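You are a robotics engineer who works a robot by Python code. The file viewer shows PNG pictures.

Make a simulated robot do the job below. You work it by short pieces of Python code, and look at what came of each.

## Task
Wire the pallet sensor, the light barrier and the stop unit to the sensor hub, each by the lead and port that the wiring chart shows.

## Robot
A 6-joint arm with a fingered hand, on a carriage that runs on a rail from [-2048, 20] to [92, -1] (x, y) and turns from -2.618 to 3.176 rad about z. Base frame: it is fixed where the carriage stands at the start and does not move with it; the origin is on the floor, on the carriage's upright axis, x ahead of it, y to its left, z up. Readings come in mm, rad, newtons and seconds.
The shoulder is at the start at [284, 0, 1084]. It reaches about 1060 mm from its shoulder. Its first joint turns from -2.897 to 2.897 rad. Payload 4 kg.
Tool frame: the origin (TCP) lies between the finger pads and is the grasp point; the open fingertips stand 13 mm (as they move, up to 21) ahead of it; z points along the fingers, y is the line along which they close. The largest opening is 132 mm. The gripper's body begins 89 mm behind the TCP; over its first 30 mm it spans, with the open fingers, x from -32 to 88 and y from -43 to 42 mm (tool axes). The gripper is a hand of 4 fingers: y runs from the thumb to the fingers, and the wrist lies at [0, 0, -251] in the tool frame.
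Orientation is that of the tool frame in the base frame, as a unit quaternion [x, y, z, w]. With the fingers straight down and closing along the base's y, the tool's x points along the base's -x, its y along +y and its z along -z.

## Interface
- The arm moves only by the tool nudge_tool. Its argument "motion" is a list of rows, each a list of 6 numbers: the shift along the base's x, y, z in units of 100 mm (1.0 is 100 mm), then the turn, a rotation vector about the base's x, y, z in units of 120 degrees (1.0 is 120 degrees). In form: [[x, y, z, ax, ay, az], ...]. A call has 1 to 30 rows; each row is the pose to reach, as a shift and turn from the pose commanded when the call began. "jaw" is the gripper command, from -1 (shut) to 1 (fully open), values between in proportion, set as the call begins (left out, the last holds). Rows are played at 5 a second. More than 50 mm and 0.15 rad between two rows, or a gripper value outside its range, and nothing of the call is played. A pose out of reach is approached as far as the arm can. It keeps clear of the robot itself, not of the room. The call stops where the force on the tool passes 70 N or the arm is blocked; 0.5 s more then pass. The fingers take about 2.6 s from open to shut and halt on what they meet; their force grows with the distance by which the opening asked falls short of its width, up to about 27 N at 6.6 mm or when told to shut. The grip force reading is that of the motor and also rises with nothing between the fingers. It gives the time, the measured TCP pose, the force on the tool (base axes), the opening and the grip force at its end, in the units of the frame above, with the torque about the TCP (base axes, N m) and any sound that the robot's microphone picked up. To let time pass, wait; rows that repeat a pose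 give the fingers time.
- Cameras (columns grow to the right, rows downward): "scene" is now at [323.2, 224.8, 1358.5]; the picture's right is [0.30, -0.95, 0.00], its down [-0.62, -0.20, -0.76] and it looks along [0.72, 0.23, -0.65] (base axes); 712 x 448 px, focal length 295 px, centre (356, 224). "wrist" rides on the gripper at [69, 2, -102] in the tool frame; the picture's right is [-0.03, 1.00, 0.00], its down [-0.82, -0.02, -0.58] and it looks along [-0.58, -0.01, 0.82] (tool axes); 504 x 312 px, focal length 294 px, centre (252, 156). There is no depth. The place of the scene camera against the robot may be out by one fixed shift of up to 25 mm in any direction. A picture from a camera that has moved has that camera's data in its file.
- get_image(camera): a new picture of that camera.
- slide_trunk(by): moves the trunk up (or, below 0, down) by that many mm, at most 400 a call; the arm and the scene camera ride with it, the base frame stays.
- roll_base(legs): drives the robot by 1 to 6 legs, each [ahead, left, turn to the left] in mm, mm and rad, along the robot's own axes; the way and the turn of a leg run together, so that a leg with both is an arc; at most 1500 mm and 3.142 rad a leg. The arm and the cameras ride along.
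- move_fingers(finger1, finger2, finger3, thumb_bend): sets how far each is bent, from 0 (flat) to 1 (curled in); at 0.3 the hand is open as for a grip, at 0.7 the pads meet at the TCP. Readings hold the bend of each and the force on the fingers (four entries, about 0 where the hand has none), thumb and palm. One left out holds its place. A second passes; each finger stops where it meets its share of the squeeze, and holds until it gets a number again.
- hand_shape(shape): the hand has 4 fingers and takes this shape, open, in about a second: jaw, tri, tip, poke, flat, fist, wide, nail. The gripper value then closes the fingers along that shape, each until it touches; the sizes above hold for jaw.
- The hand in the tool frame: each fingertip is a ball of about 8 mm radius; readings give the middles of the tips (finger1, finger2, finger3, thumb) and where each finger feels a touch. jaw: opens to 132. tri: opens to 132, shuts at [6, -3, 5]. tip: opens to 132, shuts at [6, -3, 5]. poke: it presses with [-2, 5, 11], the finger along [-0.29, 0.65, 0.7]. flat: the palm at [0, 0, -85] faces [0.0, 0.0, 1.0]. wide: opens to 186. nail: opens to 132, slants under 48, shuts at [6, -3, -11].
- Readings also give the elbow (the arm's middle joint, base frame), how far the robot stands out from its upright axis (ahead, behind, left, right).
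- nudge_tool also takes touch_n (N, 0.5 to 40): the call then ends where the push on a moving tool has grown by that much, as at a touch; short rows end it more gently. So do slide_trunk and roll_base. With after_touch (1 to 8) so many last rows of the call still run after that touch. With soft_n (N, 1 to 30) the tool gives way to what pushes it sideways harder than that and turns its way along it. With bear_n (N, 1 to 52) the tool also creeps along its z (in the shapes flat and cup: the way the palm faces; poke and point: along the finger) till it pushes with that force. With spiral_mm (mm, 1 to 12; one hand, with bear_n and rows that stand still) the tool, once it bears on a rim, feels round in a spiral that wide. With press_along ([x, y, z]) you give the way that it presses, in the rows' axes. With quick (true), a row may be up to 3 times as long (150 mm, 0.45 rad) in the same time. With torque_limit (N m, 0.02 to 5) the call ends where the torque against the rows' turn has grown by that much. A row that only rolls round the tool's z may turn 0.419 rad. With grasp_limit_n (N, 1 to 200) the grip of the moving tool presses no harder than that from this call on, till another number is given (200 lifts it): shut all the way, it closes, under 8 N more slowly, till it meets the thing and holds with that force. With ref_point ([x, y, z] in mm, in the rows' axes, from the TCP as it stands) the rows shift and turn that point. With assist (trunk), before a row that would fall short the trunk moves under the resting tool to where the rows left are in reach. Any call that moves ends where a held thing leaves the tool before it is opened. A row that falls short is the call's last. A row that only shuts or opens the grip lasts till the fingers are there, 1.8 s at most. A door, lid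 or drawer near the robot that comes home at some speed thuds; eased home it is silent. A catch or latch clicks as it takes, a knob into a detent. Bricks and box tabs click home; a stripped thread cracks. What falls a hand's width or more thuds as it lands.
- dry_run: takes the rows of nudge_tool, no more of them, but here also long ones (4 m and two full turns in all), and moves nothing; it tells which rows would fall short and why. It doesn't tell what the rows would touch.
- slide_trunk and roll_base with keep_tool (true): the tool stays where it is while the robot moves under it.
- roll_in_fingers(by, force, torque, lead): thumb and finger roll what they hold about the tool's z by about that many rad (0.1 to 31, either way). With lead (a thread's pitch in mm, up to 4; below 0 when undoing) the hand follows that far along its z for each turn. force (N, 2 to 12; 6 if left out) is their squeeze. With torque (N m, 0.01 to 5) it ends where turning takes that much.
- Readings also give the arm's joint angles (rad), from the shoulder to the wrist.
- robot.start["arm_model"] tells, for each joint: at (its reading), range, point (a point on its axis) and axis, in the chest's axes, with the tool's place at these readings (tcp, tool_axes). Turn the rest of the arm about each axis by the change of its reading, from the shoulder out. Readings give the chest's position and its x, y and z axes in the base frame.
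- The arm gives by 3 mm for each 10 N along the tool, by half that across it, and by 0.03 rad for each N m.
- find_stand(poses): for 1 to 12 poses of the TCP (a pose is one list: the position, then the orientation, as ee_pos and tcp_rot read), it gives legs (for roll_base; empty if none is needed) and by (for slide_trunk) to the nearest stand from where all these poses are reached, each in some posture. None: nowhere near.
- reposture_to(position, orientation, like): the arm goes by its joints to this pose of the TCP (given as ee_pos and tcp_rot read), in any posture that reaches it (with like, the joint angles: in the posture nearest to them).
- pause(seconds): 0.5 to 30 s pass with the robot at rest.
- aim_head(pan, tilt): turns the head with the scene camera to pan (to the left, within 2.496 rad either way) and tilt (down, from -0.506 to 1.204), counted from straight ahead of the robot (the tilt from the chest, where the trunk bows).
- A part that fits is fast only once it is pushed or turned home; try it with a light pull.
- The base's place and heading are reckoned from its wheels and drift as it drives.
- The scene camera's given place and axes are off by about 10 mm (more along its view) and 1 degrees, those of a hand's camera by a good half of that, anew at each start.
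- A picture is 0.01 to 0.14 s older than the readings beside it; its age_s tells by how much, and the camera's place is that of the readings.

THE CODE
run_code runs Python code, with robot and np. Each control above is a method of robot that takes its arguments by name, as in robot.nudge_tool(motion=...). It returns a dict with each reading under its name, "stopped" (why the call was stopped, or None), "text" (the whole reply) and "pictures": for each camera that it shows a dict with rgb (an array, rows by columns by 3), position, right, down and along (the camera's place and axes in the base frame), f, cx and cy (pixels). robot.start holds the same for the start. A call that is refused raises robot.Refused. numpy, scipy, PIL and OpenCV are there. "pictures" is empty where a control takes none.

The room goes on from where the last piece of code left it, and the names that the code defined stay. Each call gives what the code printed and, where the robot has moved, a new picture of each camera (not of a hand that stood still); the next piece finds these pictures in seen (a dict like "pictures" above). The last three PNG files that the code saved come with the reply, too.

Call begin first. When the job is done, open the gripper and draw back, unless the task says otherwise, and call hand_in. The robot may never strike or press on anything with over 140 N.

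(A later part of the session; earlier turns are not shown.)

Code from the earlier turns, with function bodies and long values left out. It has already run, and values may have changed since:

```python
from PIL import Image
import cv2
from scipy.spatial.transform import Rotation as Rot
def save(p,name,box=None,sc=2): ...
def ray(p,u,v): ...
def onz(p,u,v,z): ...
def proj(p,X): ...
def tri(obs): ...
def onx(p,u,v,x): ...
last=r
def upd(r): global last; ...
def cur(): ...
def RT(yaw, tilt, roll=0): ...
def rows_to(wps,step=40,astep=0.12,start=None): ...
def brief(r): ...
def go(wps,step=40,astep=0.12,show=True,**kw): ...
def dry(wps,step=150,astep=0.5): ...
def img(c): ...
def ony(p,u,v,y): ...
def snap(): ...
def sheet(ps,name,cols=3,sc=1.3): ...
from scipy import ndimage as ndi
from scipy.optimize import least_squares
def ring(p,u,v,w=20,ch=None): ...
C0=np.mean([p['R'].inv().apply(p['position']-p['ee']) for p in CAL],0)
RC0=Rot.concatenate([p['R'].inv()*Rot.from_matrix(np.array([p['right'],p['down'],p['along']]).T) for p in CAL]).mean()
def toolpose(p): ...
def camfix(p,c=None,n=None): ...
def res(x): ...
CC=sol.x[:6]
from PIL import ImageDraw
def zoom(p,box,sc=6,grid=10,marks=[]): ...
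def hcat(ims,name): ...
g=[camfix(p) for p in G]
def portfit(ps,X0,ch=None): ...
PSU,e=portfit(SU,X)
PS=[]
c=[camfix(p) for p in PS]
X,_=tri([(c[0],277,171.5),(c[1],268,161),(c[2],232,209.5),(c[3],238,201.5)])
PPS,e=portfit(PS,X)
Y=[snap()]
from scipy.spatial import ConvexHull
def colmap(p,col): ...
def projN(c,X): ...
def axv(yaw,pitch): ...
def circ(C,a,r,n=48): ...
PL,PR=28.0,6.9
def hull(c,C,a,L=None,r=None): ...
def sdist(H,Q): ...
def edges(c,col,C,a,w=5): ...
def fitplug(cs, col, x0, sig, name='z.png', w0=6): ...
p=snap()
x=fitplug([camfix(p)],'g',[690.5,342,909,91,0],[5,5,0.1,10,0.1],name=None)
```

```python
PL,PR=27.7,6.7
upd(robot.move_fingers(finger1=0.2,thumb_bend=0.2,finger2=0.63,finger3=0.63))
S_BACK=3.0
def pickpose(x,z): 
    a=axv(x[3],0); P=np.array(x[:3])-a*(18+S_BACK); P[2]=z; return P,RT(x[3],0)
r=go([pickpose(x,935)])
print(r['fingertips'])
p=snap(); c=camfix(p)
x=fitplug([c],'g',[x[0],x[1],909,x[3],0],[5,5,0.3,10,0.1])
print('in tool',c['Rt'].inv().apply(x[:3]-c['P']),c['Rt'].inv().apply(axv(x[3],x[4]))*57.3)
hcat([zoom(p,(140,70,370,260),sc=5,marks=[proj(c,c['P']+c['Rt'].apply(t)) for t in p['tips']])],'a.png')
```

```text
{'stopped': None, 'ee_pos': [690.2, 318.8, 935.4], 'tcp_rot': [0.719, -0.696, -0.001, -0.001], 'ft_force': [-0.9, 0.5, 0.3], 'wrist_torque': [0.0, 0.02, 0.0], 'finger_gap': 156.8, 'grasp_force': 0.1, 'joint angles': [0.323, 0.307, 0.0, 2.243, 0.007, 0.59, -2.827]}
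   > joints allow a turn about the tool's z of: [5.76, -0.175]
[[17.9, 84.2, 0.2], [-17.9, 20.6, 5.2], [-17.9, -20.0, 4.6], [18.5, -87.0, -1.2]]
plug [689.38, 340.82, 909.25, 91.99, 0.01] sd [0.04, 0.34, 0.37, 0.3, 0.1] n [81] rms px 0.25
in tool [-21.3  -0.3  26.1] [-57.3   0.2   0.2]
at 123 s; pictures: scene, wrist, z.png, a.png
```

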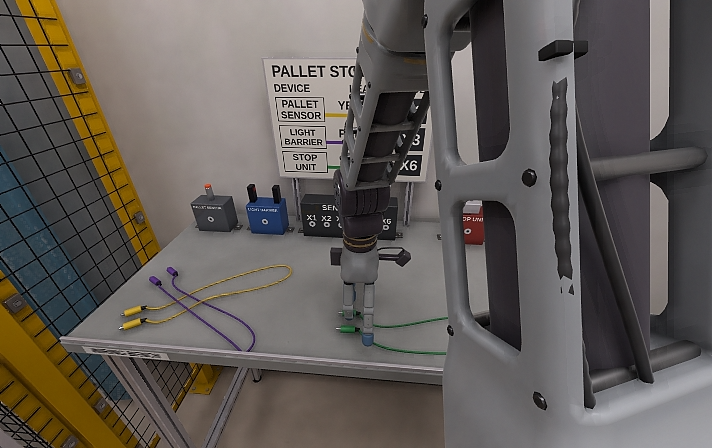

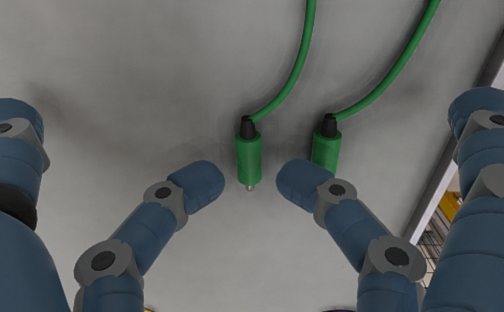

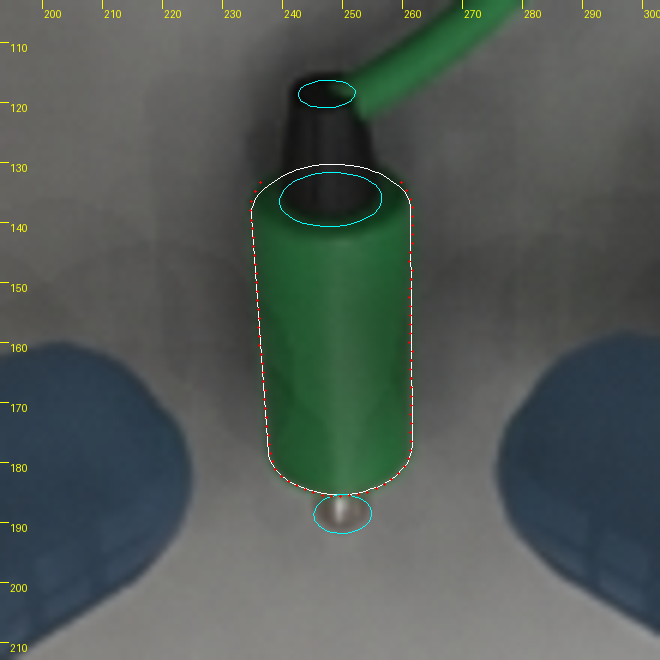

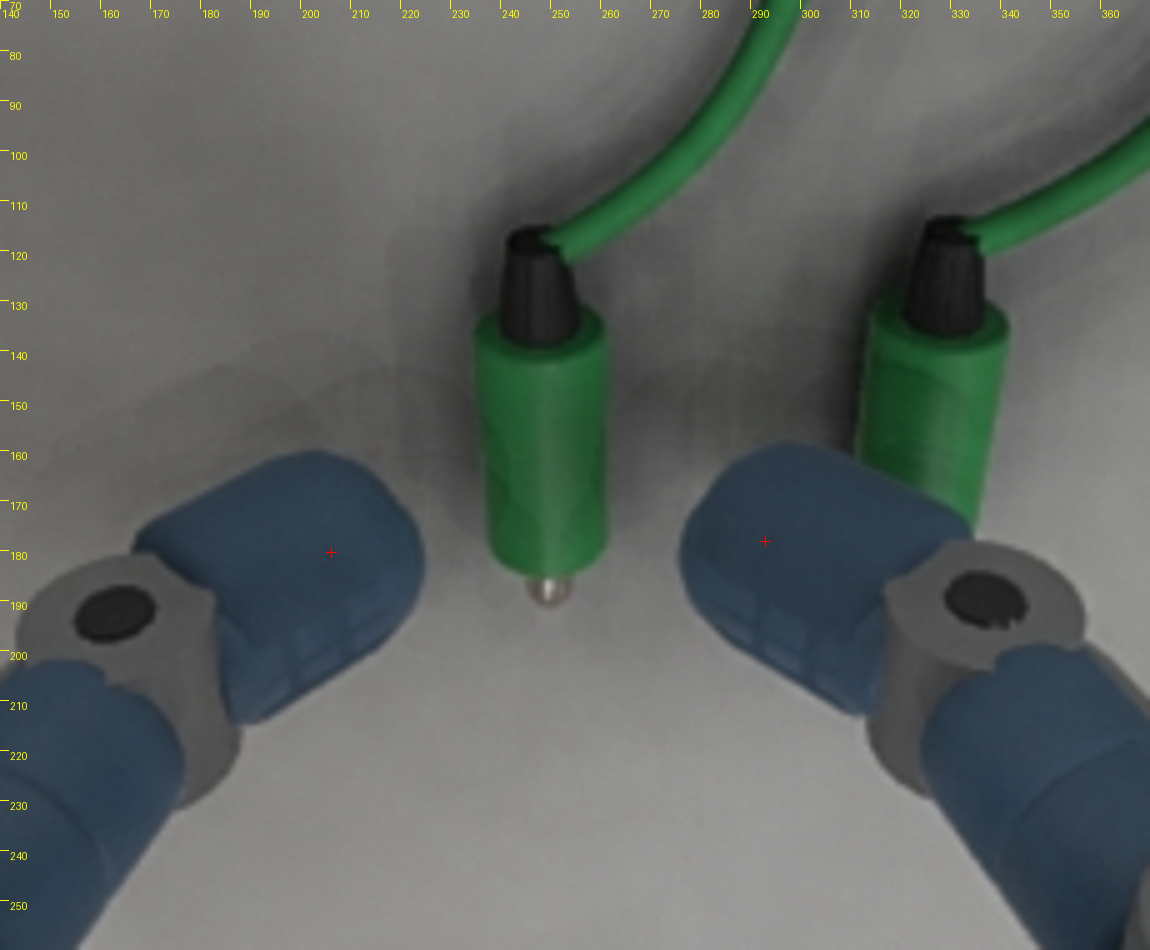

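```python
def rel(d,n=1,**kw):
    d=np.array(d,float)
    rows=[[float(v) for v in d*(i+1)/n/100]+[0,0,0] for i in range(n)]
    r=upd(robot.nudge_tool(motion=rows,**kw)); return r
def fb(r): print({k:r.get(k) for k in ['stopped','ee_pos','ft_force','finger_gap','grasp_force','bend','finger forces','fingertips']}); [print('   >',l) for l in r['text'].split('\n') if l.split(':')[0] not in robot.start and not l.startswith('joints allow')]
upd(robot.move_fingers(finger2=0.645,finger3=0.645))
r=rel([0,0,-14],2); fb(r)
r=rel([0,0,-9],9,touch_n=2); fb(r)
```

```text
{'stopped': None, 'ee_pos': [689.8, 320.5, 919.4], 'ft_force': [-0.4, -0.2, 0.3], 'finger_gap': 157.3, 'grasp_force': 0.0, 'bend': [0.2, 0.64, 0.64, 0.31], 'finger forces': [0.1, 0.0, 0.1, 0.0, 0.0, 0.0], 'fingertips': [[17.9, 84.2, 0.2], [-18.1, 18.0, 5.2], [-18.7, -18.1, 4.9], [18.3, -88.0, -1.6]]}
{'stopped': "stopped in row 9: the force on the tool changed by as much as was asked; the commanded pose now lies on the row's line, as far along as the tool got", 'ee_pos': [691.0, 319.1, 913.2], 'ft_force': [0.1, 0.6, 1.1], 'finger_gap': 157.0, 'grasp_force': 0.2, 'bend': [0.2, 0.64, 0.64, 0.31], 'finger forces': [0.0, 0.0, 0.3, 0.0, 0.0, 0.0], 'fingertips': [[17.9, 84.2, 0.2], [-18.1, 18.0, 5.2], [-18.7, -18.1, 4.9], [17.2, -87.0, -0.9]]}
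   > stopped in row 9: the force on the tool changed by as much as was asked; the commanded pose now lies on the row's line, as far along as the tool got
at 127 s; pictures: scene, wrist
```

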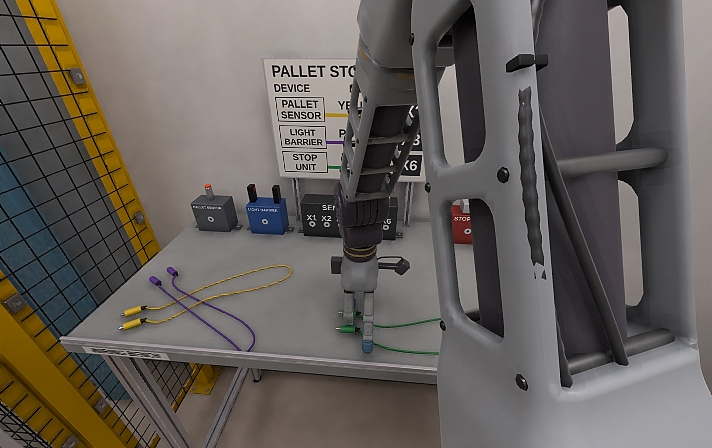

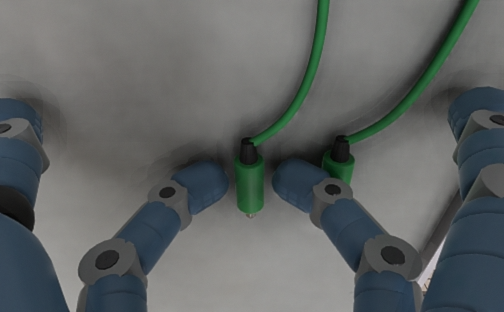

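```python
def toolcam(p):
    q=dict(p); q['position']=C0+CC[:3]; q['right'],q['down'],q['along']=(RC0*Rot.from_rotvec(CC[3:6])).as_matrix().T
    return q
FL=Rot.from_quat([0,1,0,0])  # "hand frame": x forward (= -tool x), y, z up (= -tool z)
def handcam(p):
    q=toolcam(p)
    for k in ['position','right','down','along']: q[k]=FL.apply(q[k])
    return q
def inhand(col,x0=(21,0,-5.5,0,0),sig=(4,3,0.7,6,10),name='z.png'):
    p=snap(); return fitplug([handcam(p)],col,x0,np.array(sig,float),name=name),p
h,p=inhand('g',sig=(4,3,3,6,0.1),name=None)
r=rel([0,0,0.5]); 
r=upd(robot.move_fingers(finger2=0.8,finger3=0.8)); print(r['text'])
h,p=inhand('g')
```

```text
plug [20.15, 0.3, -4.52, 0.11, 0.02] sd [0.45, 0.04, 0.44, 0.25, 0.1] n [91] rms px 0.29
clock: 128.5
ee_pos: [691.0, 319.1, 913.0]
tcp_rot: [0.719, -0.696, -0.001, -0.001]
ft_force: [0.7, 0.1, 0.1]
mean force: [-0.09, 0.01, -0.04]
wrist_torque: [0.01, 0.03, 0.0]
finger_gap: 158.1
grasp_force: 7.9
shape: fingers
bend: [0.2, 0.69, 0.69, 0.26]
finger forces: [0.1, 7.4, 7.8, 0.0, 0.0, 0.1]
fingertips: [[17.9, 84.2, 0.2], [-18.4, 12.0, 2.3], [-18.2, -11.7, 3.2], [18.1, -89.2, -1.5]]
touch: [-, [-18.0, 6.4, 5.2], [-17.7, -6.3, 4.1], -]
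joint angles: [0.321, 0.351, 0.0, 2.257, 0.007, 0.532, -2.826]
elbow: [479.0, 242.5, 1469.1]
trunk travel left (down, up): [-400.0, 228.0]
robot x, y, heading: [83.2, 0.1, 0.674]
stands out: [746.0, 1914.0, 1596.0, 251.0]
chest position: [306.4, 177.3, 1084.9]
chest axes: [[0.7808, 0.6248, 0.0], [-0.6248, 0.7808, 0.0], [0.0, 0.0, 1.0]]
head pan, tilt: [-0.599, 0.548]
plug [19.68, 0.75, -3.41, -0.16, 0.65] sd [0.75, 0.06, 0.91, 0.28, 1.91] n [55] rms px 0.26
at 129 s; pictures: scene, wrist, z.png
```

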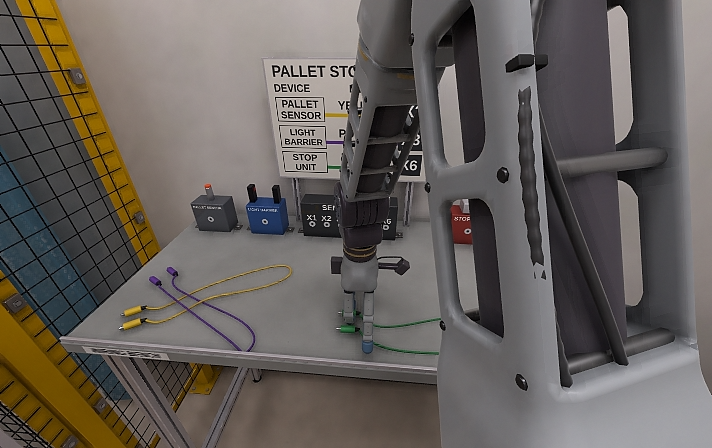

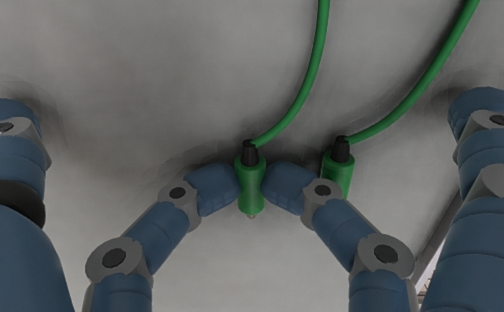

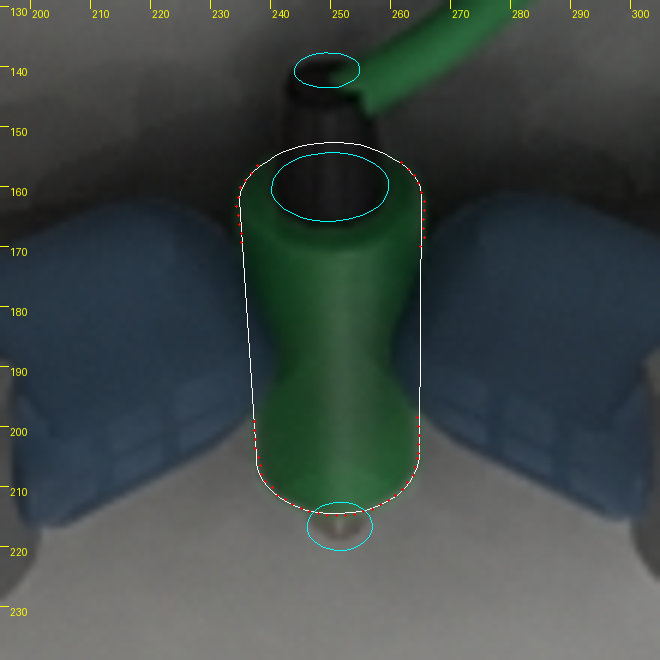

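```python
def fb(r): print({k:r.get(k) for k in ['stopped','ee_pos','ft_force','mean force','grasp_force','bend','finger forces','fingertips','touch'] if k in r}); [print('   >',l) for l in r['text'].split('\n') if l.split(':')[0] not in r and not l.startswith('joints allow')]
r=upd(robot.move_fingers(finger2=1.0,finger3=1.0)); fb(r)
r=upd(robot.pause(seconds=1)); fb(r)
r=rel([0,0,40],5); fb(r)
h,p=inhand('g')
```

```text
{'stopped': None, 'ee_pos': [691.0, 319.1, 913.0], 'ft_force': [-0.1, 0.2, -0.8], 'mean force': [0.0, 0.0, -0.14], 'grasp_force': 8.1, 'bend': [0.2, 0.69, 0.69, 0.25], 'finger forces': [0.0, 7.7, 8.1, 0.1, 0.0, 0.0], 'fingertips': [[17.9, 84.2, 0.2], [-18.4, 12.0, 2.3], [-18.2, -11.7, 3.2], [18.1, -89.2, -1.5]], 'touch': [None, [-18.1, 6.8, 5.5], [-17.6, -5.8, 3.1], None]}
{'stopped': None, 'ee_pos': [691.0, 319.1, 913.1], 'ft_force': [-0.5, 0.0, -0.9], 'mean force': [-0.05, -0.16, 0.0], 'grasp_force': 7.9, 'bend': [0.2, 0.69, 0.69, 0.25], 'finger forces': [0.0, 7.8, 8.1, 0.0, 0.1, 0.0], 'fingertips': [[17.9, 84.2, 0.2], [-18.4, 12.0, 2.3], [-18.2, -11.7, 3.2], [18.1, -89.2, -1.5]], 'touch': [None, [-18.0, 6.9, 5.1], [-18.1, -6.1, 3.9], None]}
{'stopped': 'stopped in row 4: the held thing left the tool; the commanded pose is now the measured one', 'ee_pos': [690.0, 320.0, 933.5], 'ft_force': [-0.1, 0.8, -0.4], 'grasp_force': 0.0, 'bend': [0.2, 0.72, 0.72, 0.25], 'finger forces': [0.1, 0.0, 0.0, 0.0, 0.0, 0.0], 'fingertips': [[17.7, 84.9, 0.2], [-18.7, 5.7, -0.1], [-17.0, -5.5, 0.0], [18.1, -89.2, -1.5]]}
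plug [21.03, 2.14, -18.3, 6.32, 21.03] sd [1.22, 0.16, 2.47, 1.77, 18.41] n [33] rms px 0.27
at 133 s; pictures: scene, wrist, z.png
```

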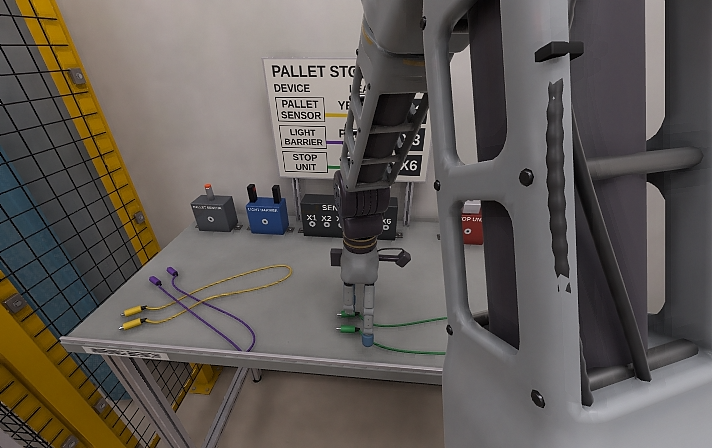

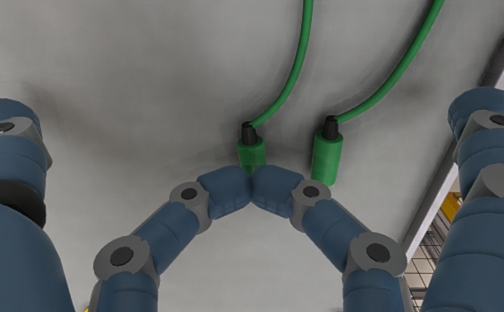

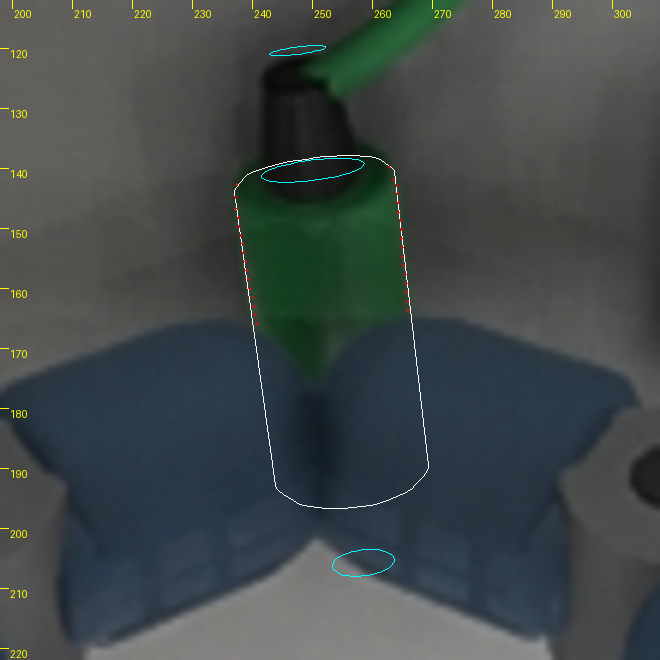

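```python
r=rel([0,0,15],1)
r=upd(robot.move_fingers(finger1=0.57,thumb_bend=0.62,finger2=0.645,finger3=0.645)); r=upd(robot.pause(seconds=1)); print(r['fingertips'],r['shape'],r['clock'])
r=rel([0,0,0.3],1,jaw=-0.9); print(r['fingertips'],r['shape'],r['clock'])
r=rel([0,0,0.3],1); print(r['fingertips'],r['shape'],r['clock'])
r=rel([0,0,0],3,jaw=-1); print(r['fingertips'],r['shape'],r['clock'],r['finger forces'])
r=rel([0,0,0],3,jaw=-0.68); print(r['fingertips'],r['shape'],r['clock'])
p=snap(); c=camfix(p)
x=fitplug([c],'g',[690,341,908.5,92,0],[5,5,0.3,10,0.1])
```

```text
[[18.0, 31.9, 5.5], [-18.1, 18.0, 5.0], [-18.3, -17.9, 3.9], [17.9, -21.4, 4.1]] fingers 135.4
[[18.6, 12.5, 5.4], [-17.7, 9.7, 5.2], [-17.7, -10.3, 4.8], [18.6, -10.4, 4.9]] jaw 136.7
[[18.0, 11.7, 5.1], [-18.1, 10.3, 4.5], [-17.9, -10.9, 4.6], [18.3, -11.3, 6.5]] jaw 137.0
[[18.4, 5.7, 5.0], [-17.9, 5.4, 5.1], [-18.0, -4.9, 5.0], [18.1, -2.5, 4.1]] jaw 138.3 [0.0, 0.0, 0.0, 0.0, 0.0, 0.0]
[[18.1, 17.6, 5.0], [-17.2, 19.1, 4.9], [-17.6, -17.6, 5.0], [18.0, -18.5, 5.2]] jaw 139.7
plug [687.17, 344.46, 908.68, 97.43, 0.01] sd [0.05, 0.31, 0.35, 0.34, 0.1] n [76] rms px 0.25
at 140 s; pictures: scene, wrist, z.png
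```

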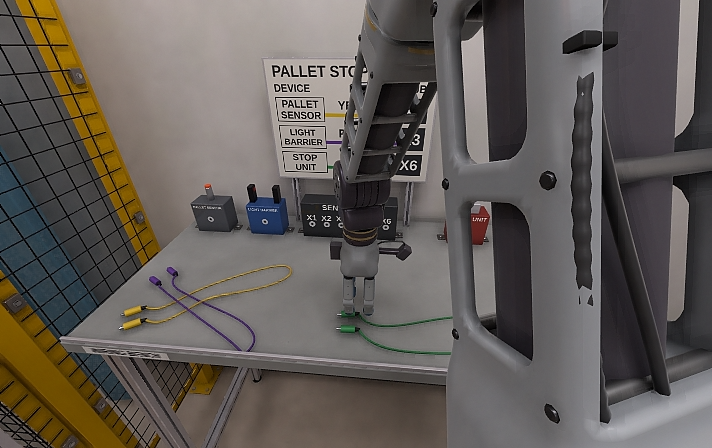

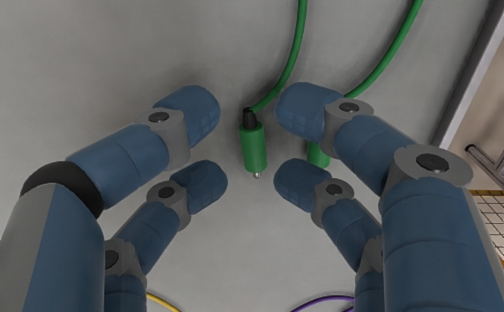

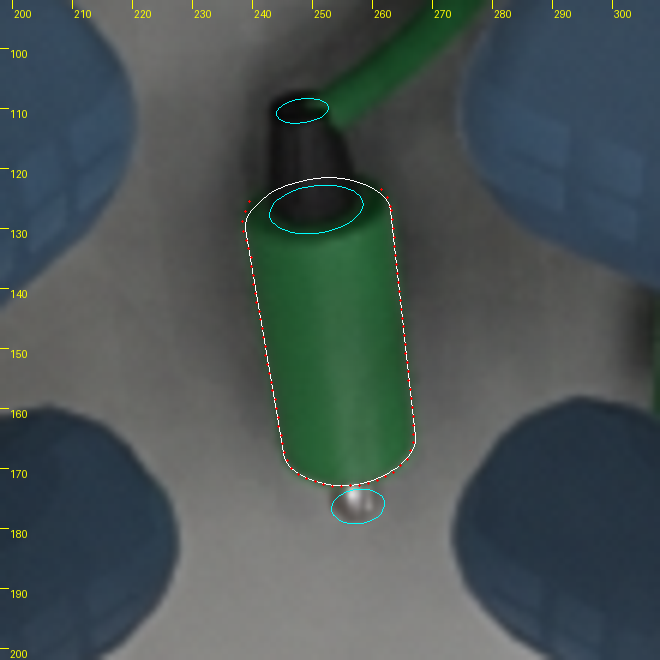

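```python
def topview(c,x,name='t.png',span=70,k=5,z=905,tips=None):
    # ortho view about the pick pose; up = plug's pointing way, left = +y of the hand
    P,R=pickpose(x,z); a=axv(x[3],0); l=axv(x[3]+90,0)
    ii=(np.arange(2*span*k)/k-span); A,B=np.meshgrid(-ii,-ii,indexing='ij')
    X=P+A.reshape(-1,1)*a+B.reshape(-1,1)*l
    uv=(projN(c,X)-0.5).astype(np.float32).reshape(len(ii),len(ii),2)
    im=Image.fromarray(cv2.remap(c['rgb'],uv[...,0],uv[...,1],cv2.INTER_CUBIC)); d=ImageDraw.Draw(im)
    for (fx,fy) in tips or [(18,18),(18,-18),(-18,18),(-18,-18)]:
        u,v=(span-fy)*k,(span-fx)*k; d.ellipse((u-8*k,v-8*k,u+8*k,v+8*k),outline='red')
    for t in range(-span,span+1,10): d.text(((span-t)*k,2),str(t),fill='yellow'); d.text((2,(span-t)*k),str(t),fill='yellow')
    im.save(name)
upd(robot.move_fingers(finger1=0.3,thumb_bend=0.3)); upd(robot.pause(seconds=1))
r=go([pickpose(x,945)]); p=snap(); c=camfix(p)
x=fitplug([c],'g',[x[0],x[1],908.5,x[3],0],[5,5,0.3,10,0.1],name=None)
topview(c,x)
```

```text
{'stopped': None, 'ee_pos': [689.4, 321.8, 945.5], 'tcp_rot': [0.752, -0.659, -0.001, -0.001], 'ft_force': [-0.6, 0.0, -1.0], 'wrist_torque': [0.0, -0.03, 0.03], 'finger_gap': 137.1, 'grasp_force': 0.1, 'joint angles': [0.314, 0.286, 0.0, 2.238, 0.005, 0.618, -2.918]}
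   > joints allow a turn about the tool's z of: [5.934, 0.0]
plug [687.16, 342.93, 908.58, 97.32, 0.01] sd [0.05, 0.27, 0.29, 0.32, 0.1] n [78] rms px 0.25
at 144 s; pictures: scene, wrist, t.png
```

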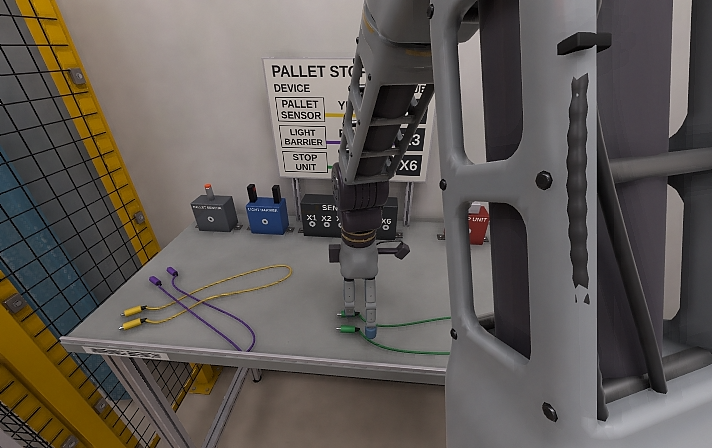

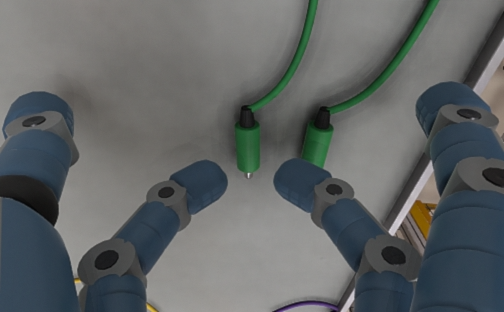

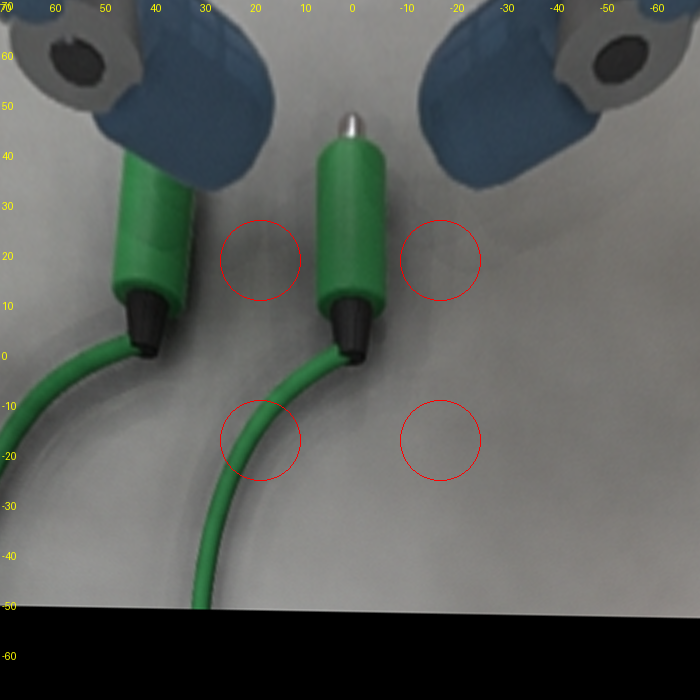

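```python
upd(robot.move_fingers(finger1=0.7,thumb_bend=0.7,finger2=0.645,finger3=0.645)); r=upd(robot.pause(seconds=1.5)); print(r['fingertips'])
r=go([pickpose(x,920)],step=12,show=False); 
r=rel([0,0,-9],9,touch_n=2); fb(r)
h,p=inhand('g',sig=(4,3,3,6,0.1),name='a.png')
```

```text
[[18.0, 8.5, 6.1], [-18.1, 17.6, 4.3], [-17.6, -17.6, 5.0], [17.9, -8.1, 4.6]]
{'stopped': "stopped in row 6: the force on the tool changed by as much as was asked; the commanded pose now lies on the row's line, as far along as the tool got", 'ee_pos': [688.6, 322.9, 914.8], 'ft_force': [0.0, -0.5, 0.0], 'grasp_force': 0.4, 'bend': [0.7, 0.64, 0.64, 0.7], 'finger forces': [0.0, 0.0, 0.0, 0.1, 0.1, 0.1], 'fingertips': [[18.1, 7.5, 6.1], [-18.1, 17.6, 4.3], [-17.6, -17.6, 5.0], [17.9, -8.1, 4.6]]}
plug [19.64, -0.16, -4.75, 0.16, 0.02] sd [0.51, 0.04, 0.49, 0.27, 0.1] n [91] rms px 0.38
at 150 s; pictures: scene, wrist, a.png
```

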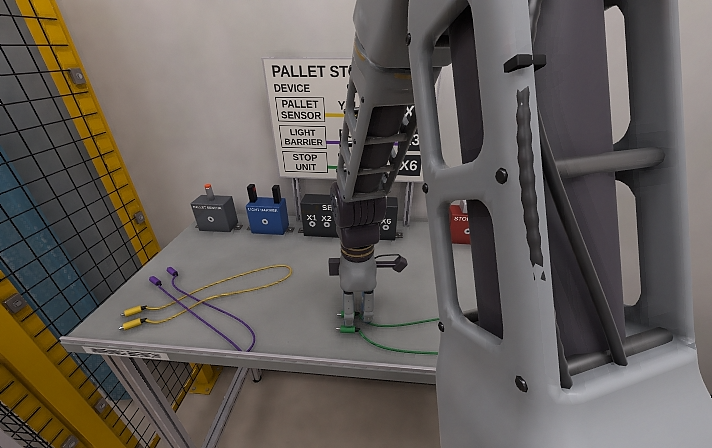

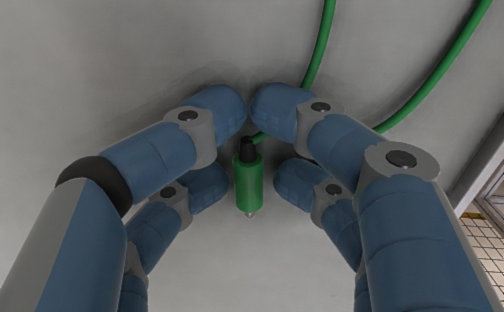

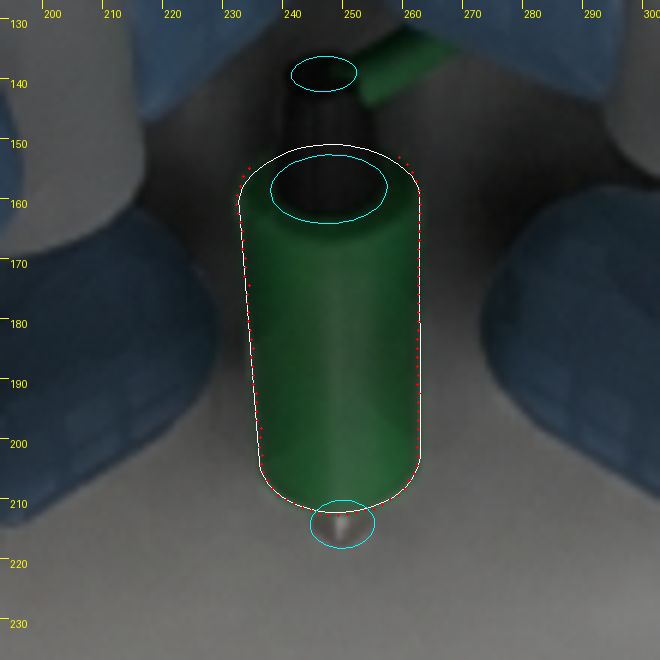

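```python
r=rel([0,0,0],5,bear_n=5); fb(r)
r=rel([0,0,0],10,bear_n=5,jaw=-1); fb(r); print(r['finger_gap'])
h,p=inhand('g')
```

```text
{'stopped': None, 'ee_pos': [688.7, 322.9, 914.4], 'ft_force': [-0.9, -0.1, 5.4], 'mean force': [-0.55, -0.29, 4.17], 'grasp_force': 2.4, 'bend': [0.7, 0.65, 0.64, 0.7], 'finger forces': [0.1, 2.3, 0.3, 0.0, 2.1, 0.1], 'fingertips': [[18.2, 7.4, 4.3], [-17.9, 16.6, 5.3], [-18.7, -19.3, 4.9], [17.9, -8.1, 4.6]], 'touch': [None, [-19.2, 16.2, 14.1], [-20.2, -17.8, 14.7], [17.5, -8.7, 13.9]]}
{'stopped': None, 'ee_pos': [689.7, 322.3, 913.7], 'ft_force': [-0.4, 0.3, 5.9], 'mean force': [0.61, -0.05, 4.59], 'grasp_force': 26.7, 'bend': [0.71, 0.69, 0.68, 0.7], 'finger forces': [0.1, 23.2, 23.2, 0.0, 0.0, 0.0], 'fingertips': [[17.9, 5.2, 4.1], [-18.2, 10.1, 3.7], [-18.3, -13.5, 3.6], [17.1, -4.1, 4.2]], 'touch': [None, [-17.4, 6.1, 4.9], [-17.8, -7.2, 5.3], None]}
1.3
plug [19.05, -0.45, -3.38, -0.09, 3.67] sd [0.86, 0.07, 1.05, 0.34, 2.31] n [51] rms px 0.35
at 154 s; pictures: scene, wrist, z.png
```

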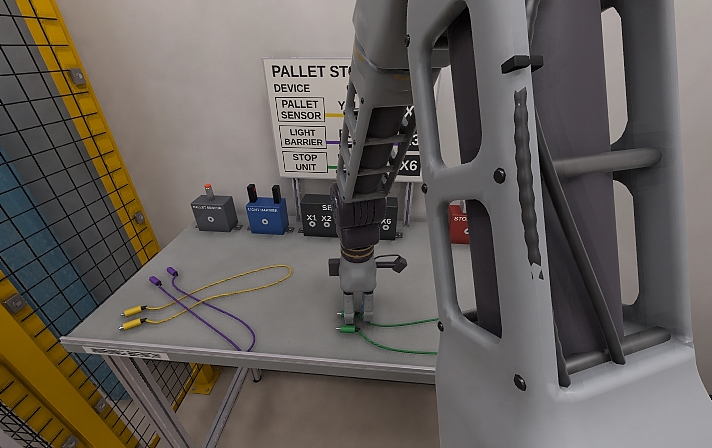

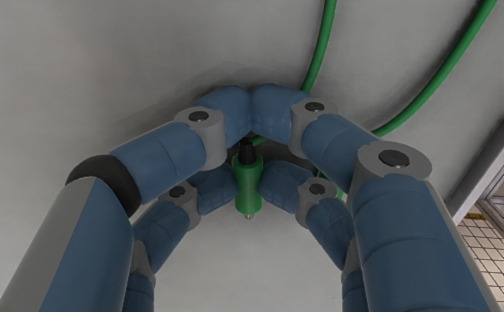

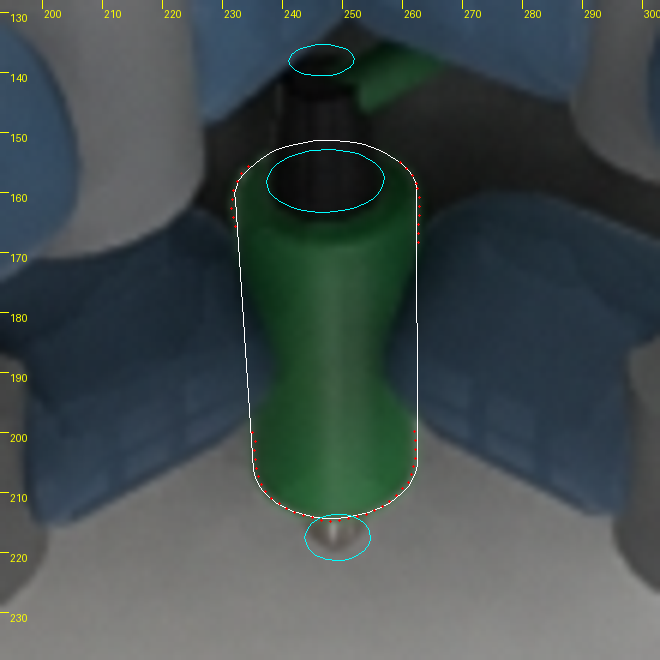

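```python
r=rel([0,0,6],4); fb(r)
h,p=inhand('g',name='a.png')
r=upd(robot.pause(seconds=3)); fb(r)
h,p=inhand('g')
```

```text
{'stopped': None, 'ee_pos': [688.8, 322.4, 917.6], 'ft_force': [0.1, 0.6, -0.2], 'grasp_force': 26.6, 'bend': [0.71, 0.69, 0.68, 0.7], 'finger forces': [0.1, 22.7, 22.9, 0.0, 0.0, 0.0], 'fingertips': [[17.9, 5.2, 4.1], [-18.2, 10.1, 3.7], [-17.8, -11.9, 4.2], [17.1, -4.1, 4.2]], 'touch': [None, [-17.7, 4.8, 5.7], [-18.1, -8.4, 5.0], None]}
plug [19.06, -0.47, -3.61, -0.21, 3.74] sd [0.77, 0.07, 0.94, 0.32, 2.17] n [53] rms px 0.34
{'stopped': None, 'ee_pos': [689.0, 322.5, 917.6], 'ft_force': [-0.9, 0.3, 0.4], 'mean force': [-0.03, 0.06, -0.28], 'grasp_force': 27.2, 'bend': [0.71, 0.69, 0.68, 0.7], 'finger forces': [0.0, 22.7, 22.9, 0.0, 0.1, 0.1], 'fingertips': [[17.9, 5.2, 4.1], [-18.2, 10.1, 3.7], [-17.8, -11.9, 4.2], [17.1, -4.1, 4.2]], 'touch': [None, [-17.6, 4.7, 5.4], [-17.9, -8.3, 4.2], None]}
plug [18.91, -0.45, -3.43, -0.3, 3.56] sd [0.84, 0.07, 1.02, 0.33, 2.22] n [50] rms px 0.33
at 159 s; pictures: scene, wrist, a.png, z.png
```

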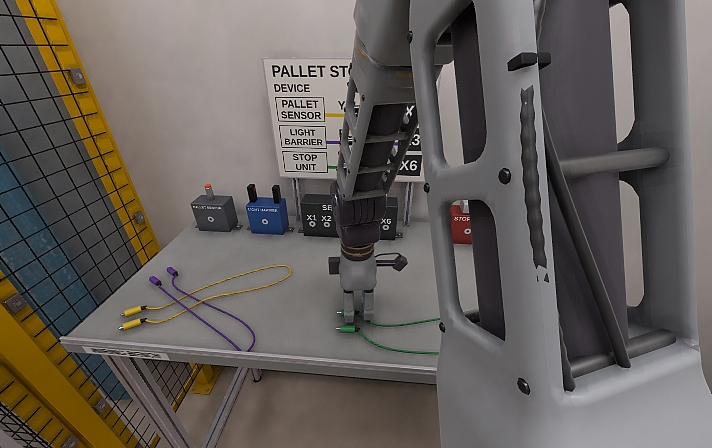

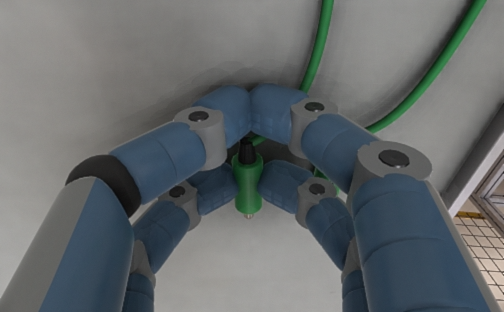

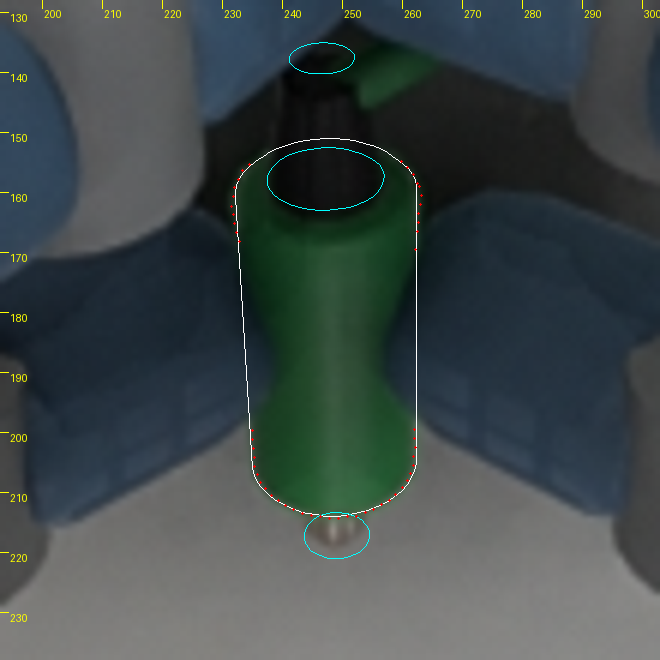

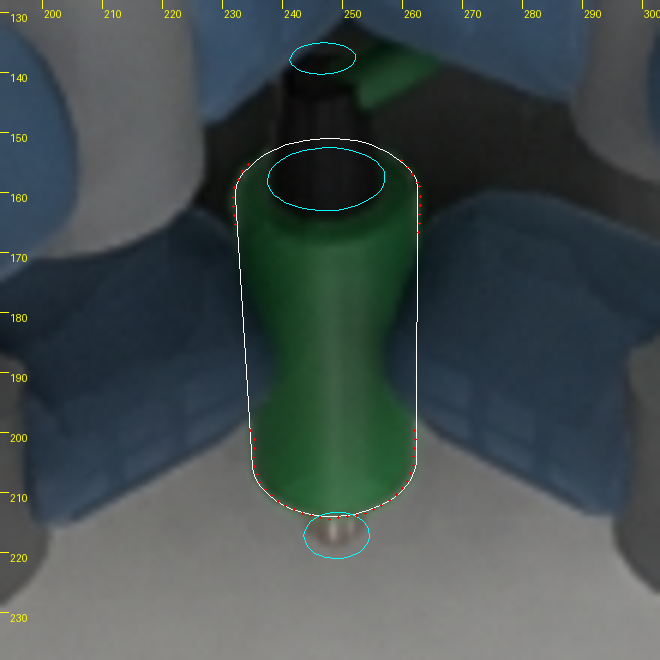

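```python
YAWF=-0.6
r=rel([0,0,50],5)
r=go([((800,200,985),RT(40,0)),((890,41,965),RT(YAWF,0))],step=20,astep=0.08,show=False); fb(r)
h,p=inhand('g',sig=(4,3,0.1,6,10),x0=(20.5,0,-5,0,0))
```

```text
{'stopped': None, 'ee_pos': [889.3, 40.3, 964.9], 'ft_force': [0.8, 0.8, 0.4], 'grasp_force': 27.2, 'bend': [0.71, 0.69, 0.68, 0.7], 'finger forces': [0.0, 22.5, 22.7, 0.0, 0.0, 0.1], 'fingertips': [[17.9, 5.2, 4.1], [-18.2, 10.1, 3.7], [-17.8, -11.9, 4.2], [17.1, -4.1, 4.2]], 'touch': [None, [-17.7, 4.8, 5.2], [-18.1, -8.1, 4.4], None]}
plug [20.46, -0.58, -5.0, -0.42, 5.23] sd [0.16, 0.05, 0.1, 0.28, 1.08] n [54] rms px 0.25
at 166 s; pictures: scene, wrist, z.png
```

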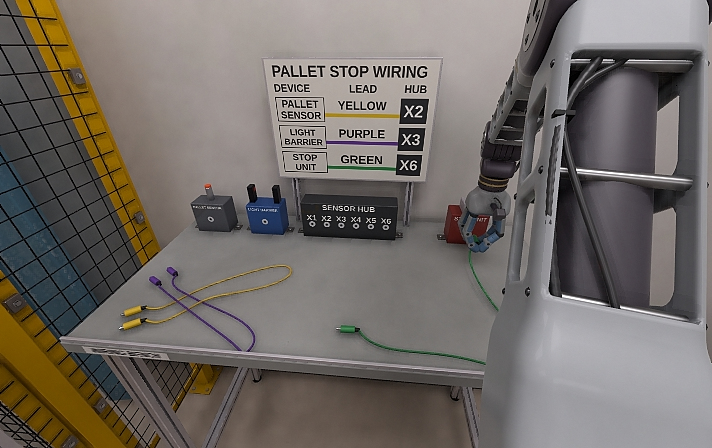

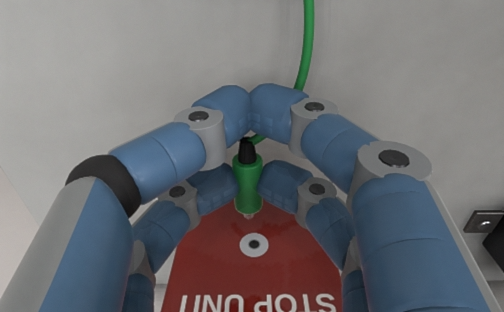

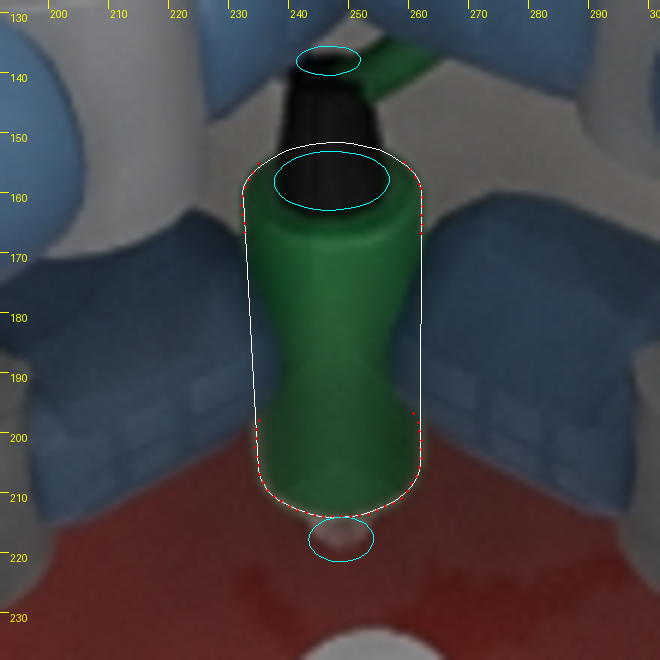

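```python
def lineup(port,h,gap,roll=0):
    R=RT(YAWF,0,roll); Rh=R*FL.inv()
    tip=np.array(h[:3])+axv(h[3],h[4])*23
    return np.array(port)-axv(YAWF,0)*gap-Rh.apply(tip),R
def hole(p,u,v,w=8):
    g=p['rgb'].astype(float).mean(2); u0,v0=int(round(u))-w,int(round(v))-w; k=8
    c=cv2.resize(g[v0:v0+2*w,u0:u0+2*w],None,fx=k,fy=k,interpolation=cv2.INTER_CUBIC)
    m=c<(np.percentile(c,80)+c[(w-4)*k:(w+4)*k,(w-4)*k:(w+4)*k].min())/2
    L,n=ndi.label(m); best=None
    for l in range(1,n+1):
        yy,xx=np.nonzero(L==l); d=np.hypot(xx.mean()-w*k,yy.mean()-w*k)
        if len(yy)>20*k*k and (best is None or d<best[0]): best=(d,(xx.mean()+.5)/k+u0,(yy.mean()+.5)/k+v0,len(yy)/k/k)
    return best[1:]
def check(port,h,name='z.png'):
    p=snap(); c=camfix(p); u,v=proj(c,port); hu,hv,ar=hole(p,u,v)
    Q=onx(c,hu,hv,port[0]); Rh=c['Rt']*FL.inv(); tip=c['P']+Rh.apply(np.array(h[:3])+axv(h[3],h[4])*23)
    d=Rot.from_euler('z',-YAWF,degrees=True).apply(Q-tip)
    print('pred',round(u,1),round(v,1),'seen',round(hu,1),round(hv,1),'area',round(ar),'port',Q,'tip',tip,'tip->port',d,'euler',Rh.as_euler('xyz',degrees=True))
    zoom(p,(190,125,310,275),sc=6,marks=[(hu,hv),proj(c,tip)]).save(name)
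    return d
H=[20.5,-0.55,-5,-0.3,0]
r=go([lineup(PSU,H,18)],step=10,show=False)
d=check(PSU,H)
```

```text
pred 248.3 239.1 seen 249.2 238.7 area 88 port [972.6  41.3 946.1] tip [954.7  41.9 946.6] tip->port [17.9 -0.4 -0.5] euler [-0.1 -0.  -0.4]
at 167 s; pictures: scene, wrist, z.png
```

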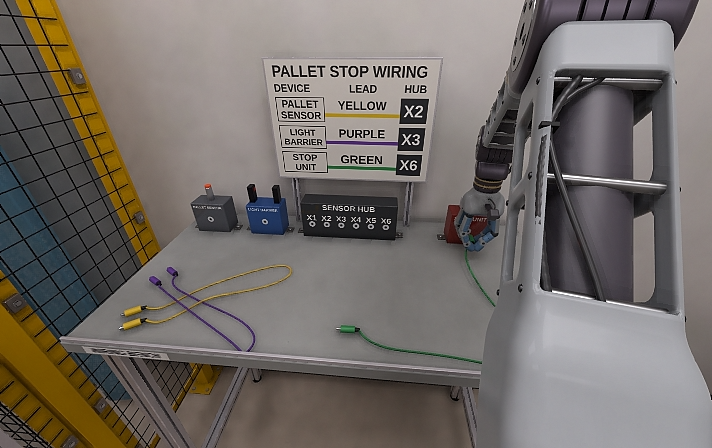

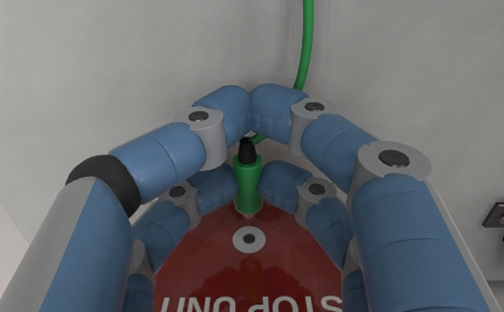

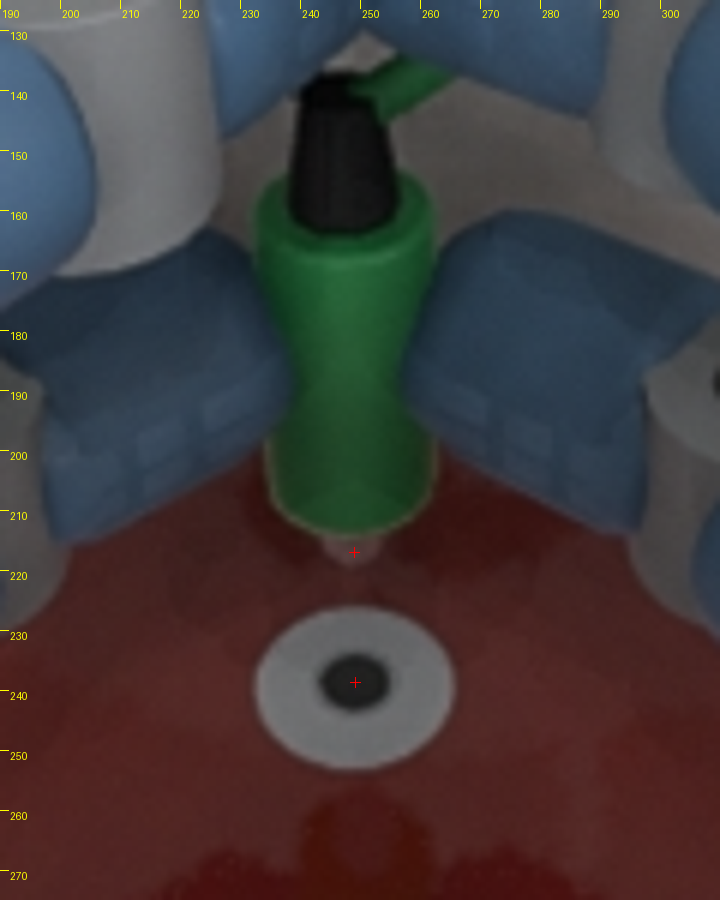

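```python
def fwd(dx,dy=0,dz=0): return Rot.from_euler('z',YAWF,degrees=True).apply([dx,dy,dz])
r=rel(fwd(13,-0.4,-0.4),4); fb(r)
p1=snap()
r=rel(fwd(14),20,touch_n=4); fb(r)
p2=snap()
hcat([zoom(q,(200,125,300,255),sc=6) for q in (p1,p2)],'z.png')
```

```text
{'stopped': None, 'ee_pos': [924.6, 42.3, 949.9], 'ft_force': [-0.2, 0.0, -0.2], 'grasp_force': 27.1, 'bend': [0.71, 0.69, 0.68, 0.7], 'finger forces': [0.0, 22.6, 22.6, 0.0, 0.0, 0.1], 'fingertips': [[17.9, 5.2, 4.1], [-18.2, 10.1, 3.7], [-17.8, -11.9, 4.2], [17.1, -4.1, 4.2]], 'touch': [None, [-18.3, 5.3, 5.3], [-18.8, -7.4, 5.0], None]}
{'stopped': "stopped in row 13: the force on the tool changed by as much as was asked; the commanded pose now lies on the row's line, as far along as the tool got", 'ee_pos': [931.9, 42.5, 950.8], 'ft_force': [-1.5, 0.3, 0.0], 'grasp_force': 27.7, 'bend': [0.71, 0.69, 0.68, 0.7], 'finger forces': [0.0, 22.7, 23.2, 0.0, 0.1, 0.1], 'fingertips': [[17.9, 5.2, 4.1], [-18.2, 10.1, 3.7], [-18.6, -13.0, 4.3], [17.1, -4.1, 4.2]], 'touch': [None, [-18.3, 5.1, 5.6], [-19.4, -8.2, 5.5], None]}
at 173 s; pictures: scene, wrist, z.png
```

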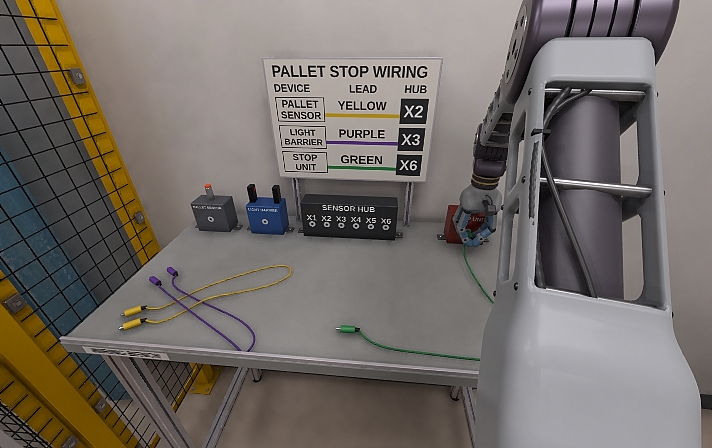

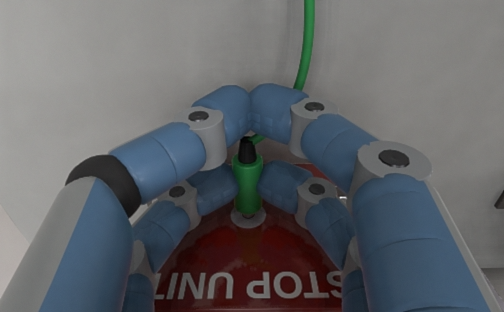

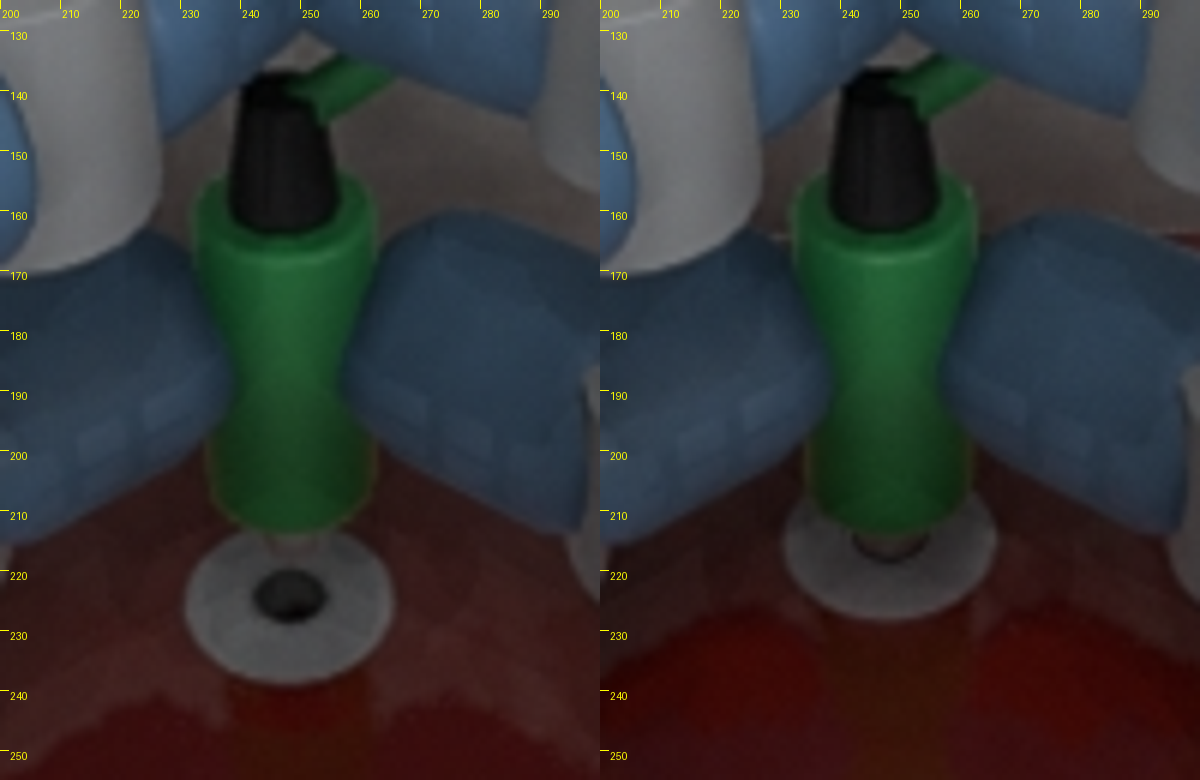

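```python
r=rel(fwd(9),18,touch_n=12); fb(r)
p3=snap(); print(last['mean force'])
hcat([zoom(q,(200,125,300,255),sc=6) for q in (p2,p3)],'z.png')
```

```text
{'stopped': "stopped in row 18: the force on the tool changed by as much as was asked; the commanded pose now lies on the row's line, as far along as the tool got", 'ee_pos': [933.8, 41.9, 950.7], 'ft_force': [-3.0, -1.1, 2.4], 'grasp_force': 27.5, 'bend': [0.71, 0.7, 0.68, 0.7], 'finger forces': [0.0, 23.1, 23.6, 0.0, 0.0, 0.0], 'fingertips': [[17.9, 5.2, 4.1], [-18.2, 10.1, 3.7], [-18.6, -13.0, 4.3], [17.1, -4.1, 4.2]], 'touch': [None, [-18.2, 5.8, 5.2], [-19.1, -7.8, 5.1], None]}
[-4.12, -0.38, 1.21]
at 177 s; pictures: scene, wrist, z.png
```

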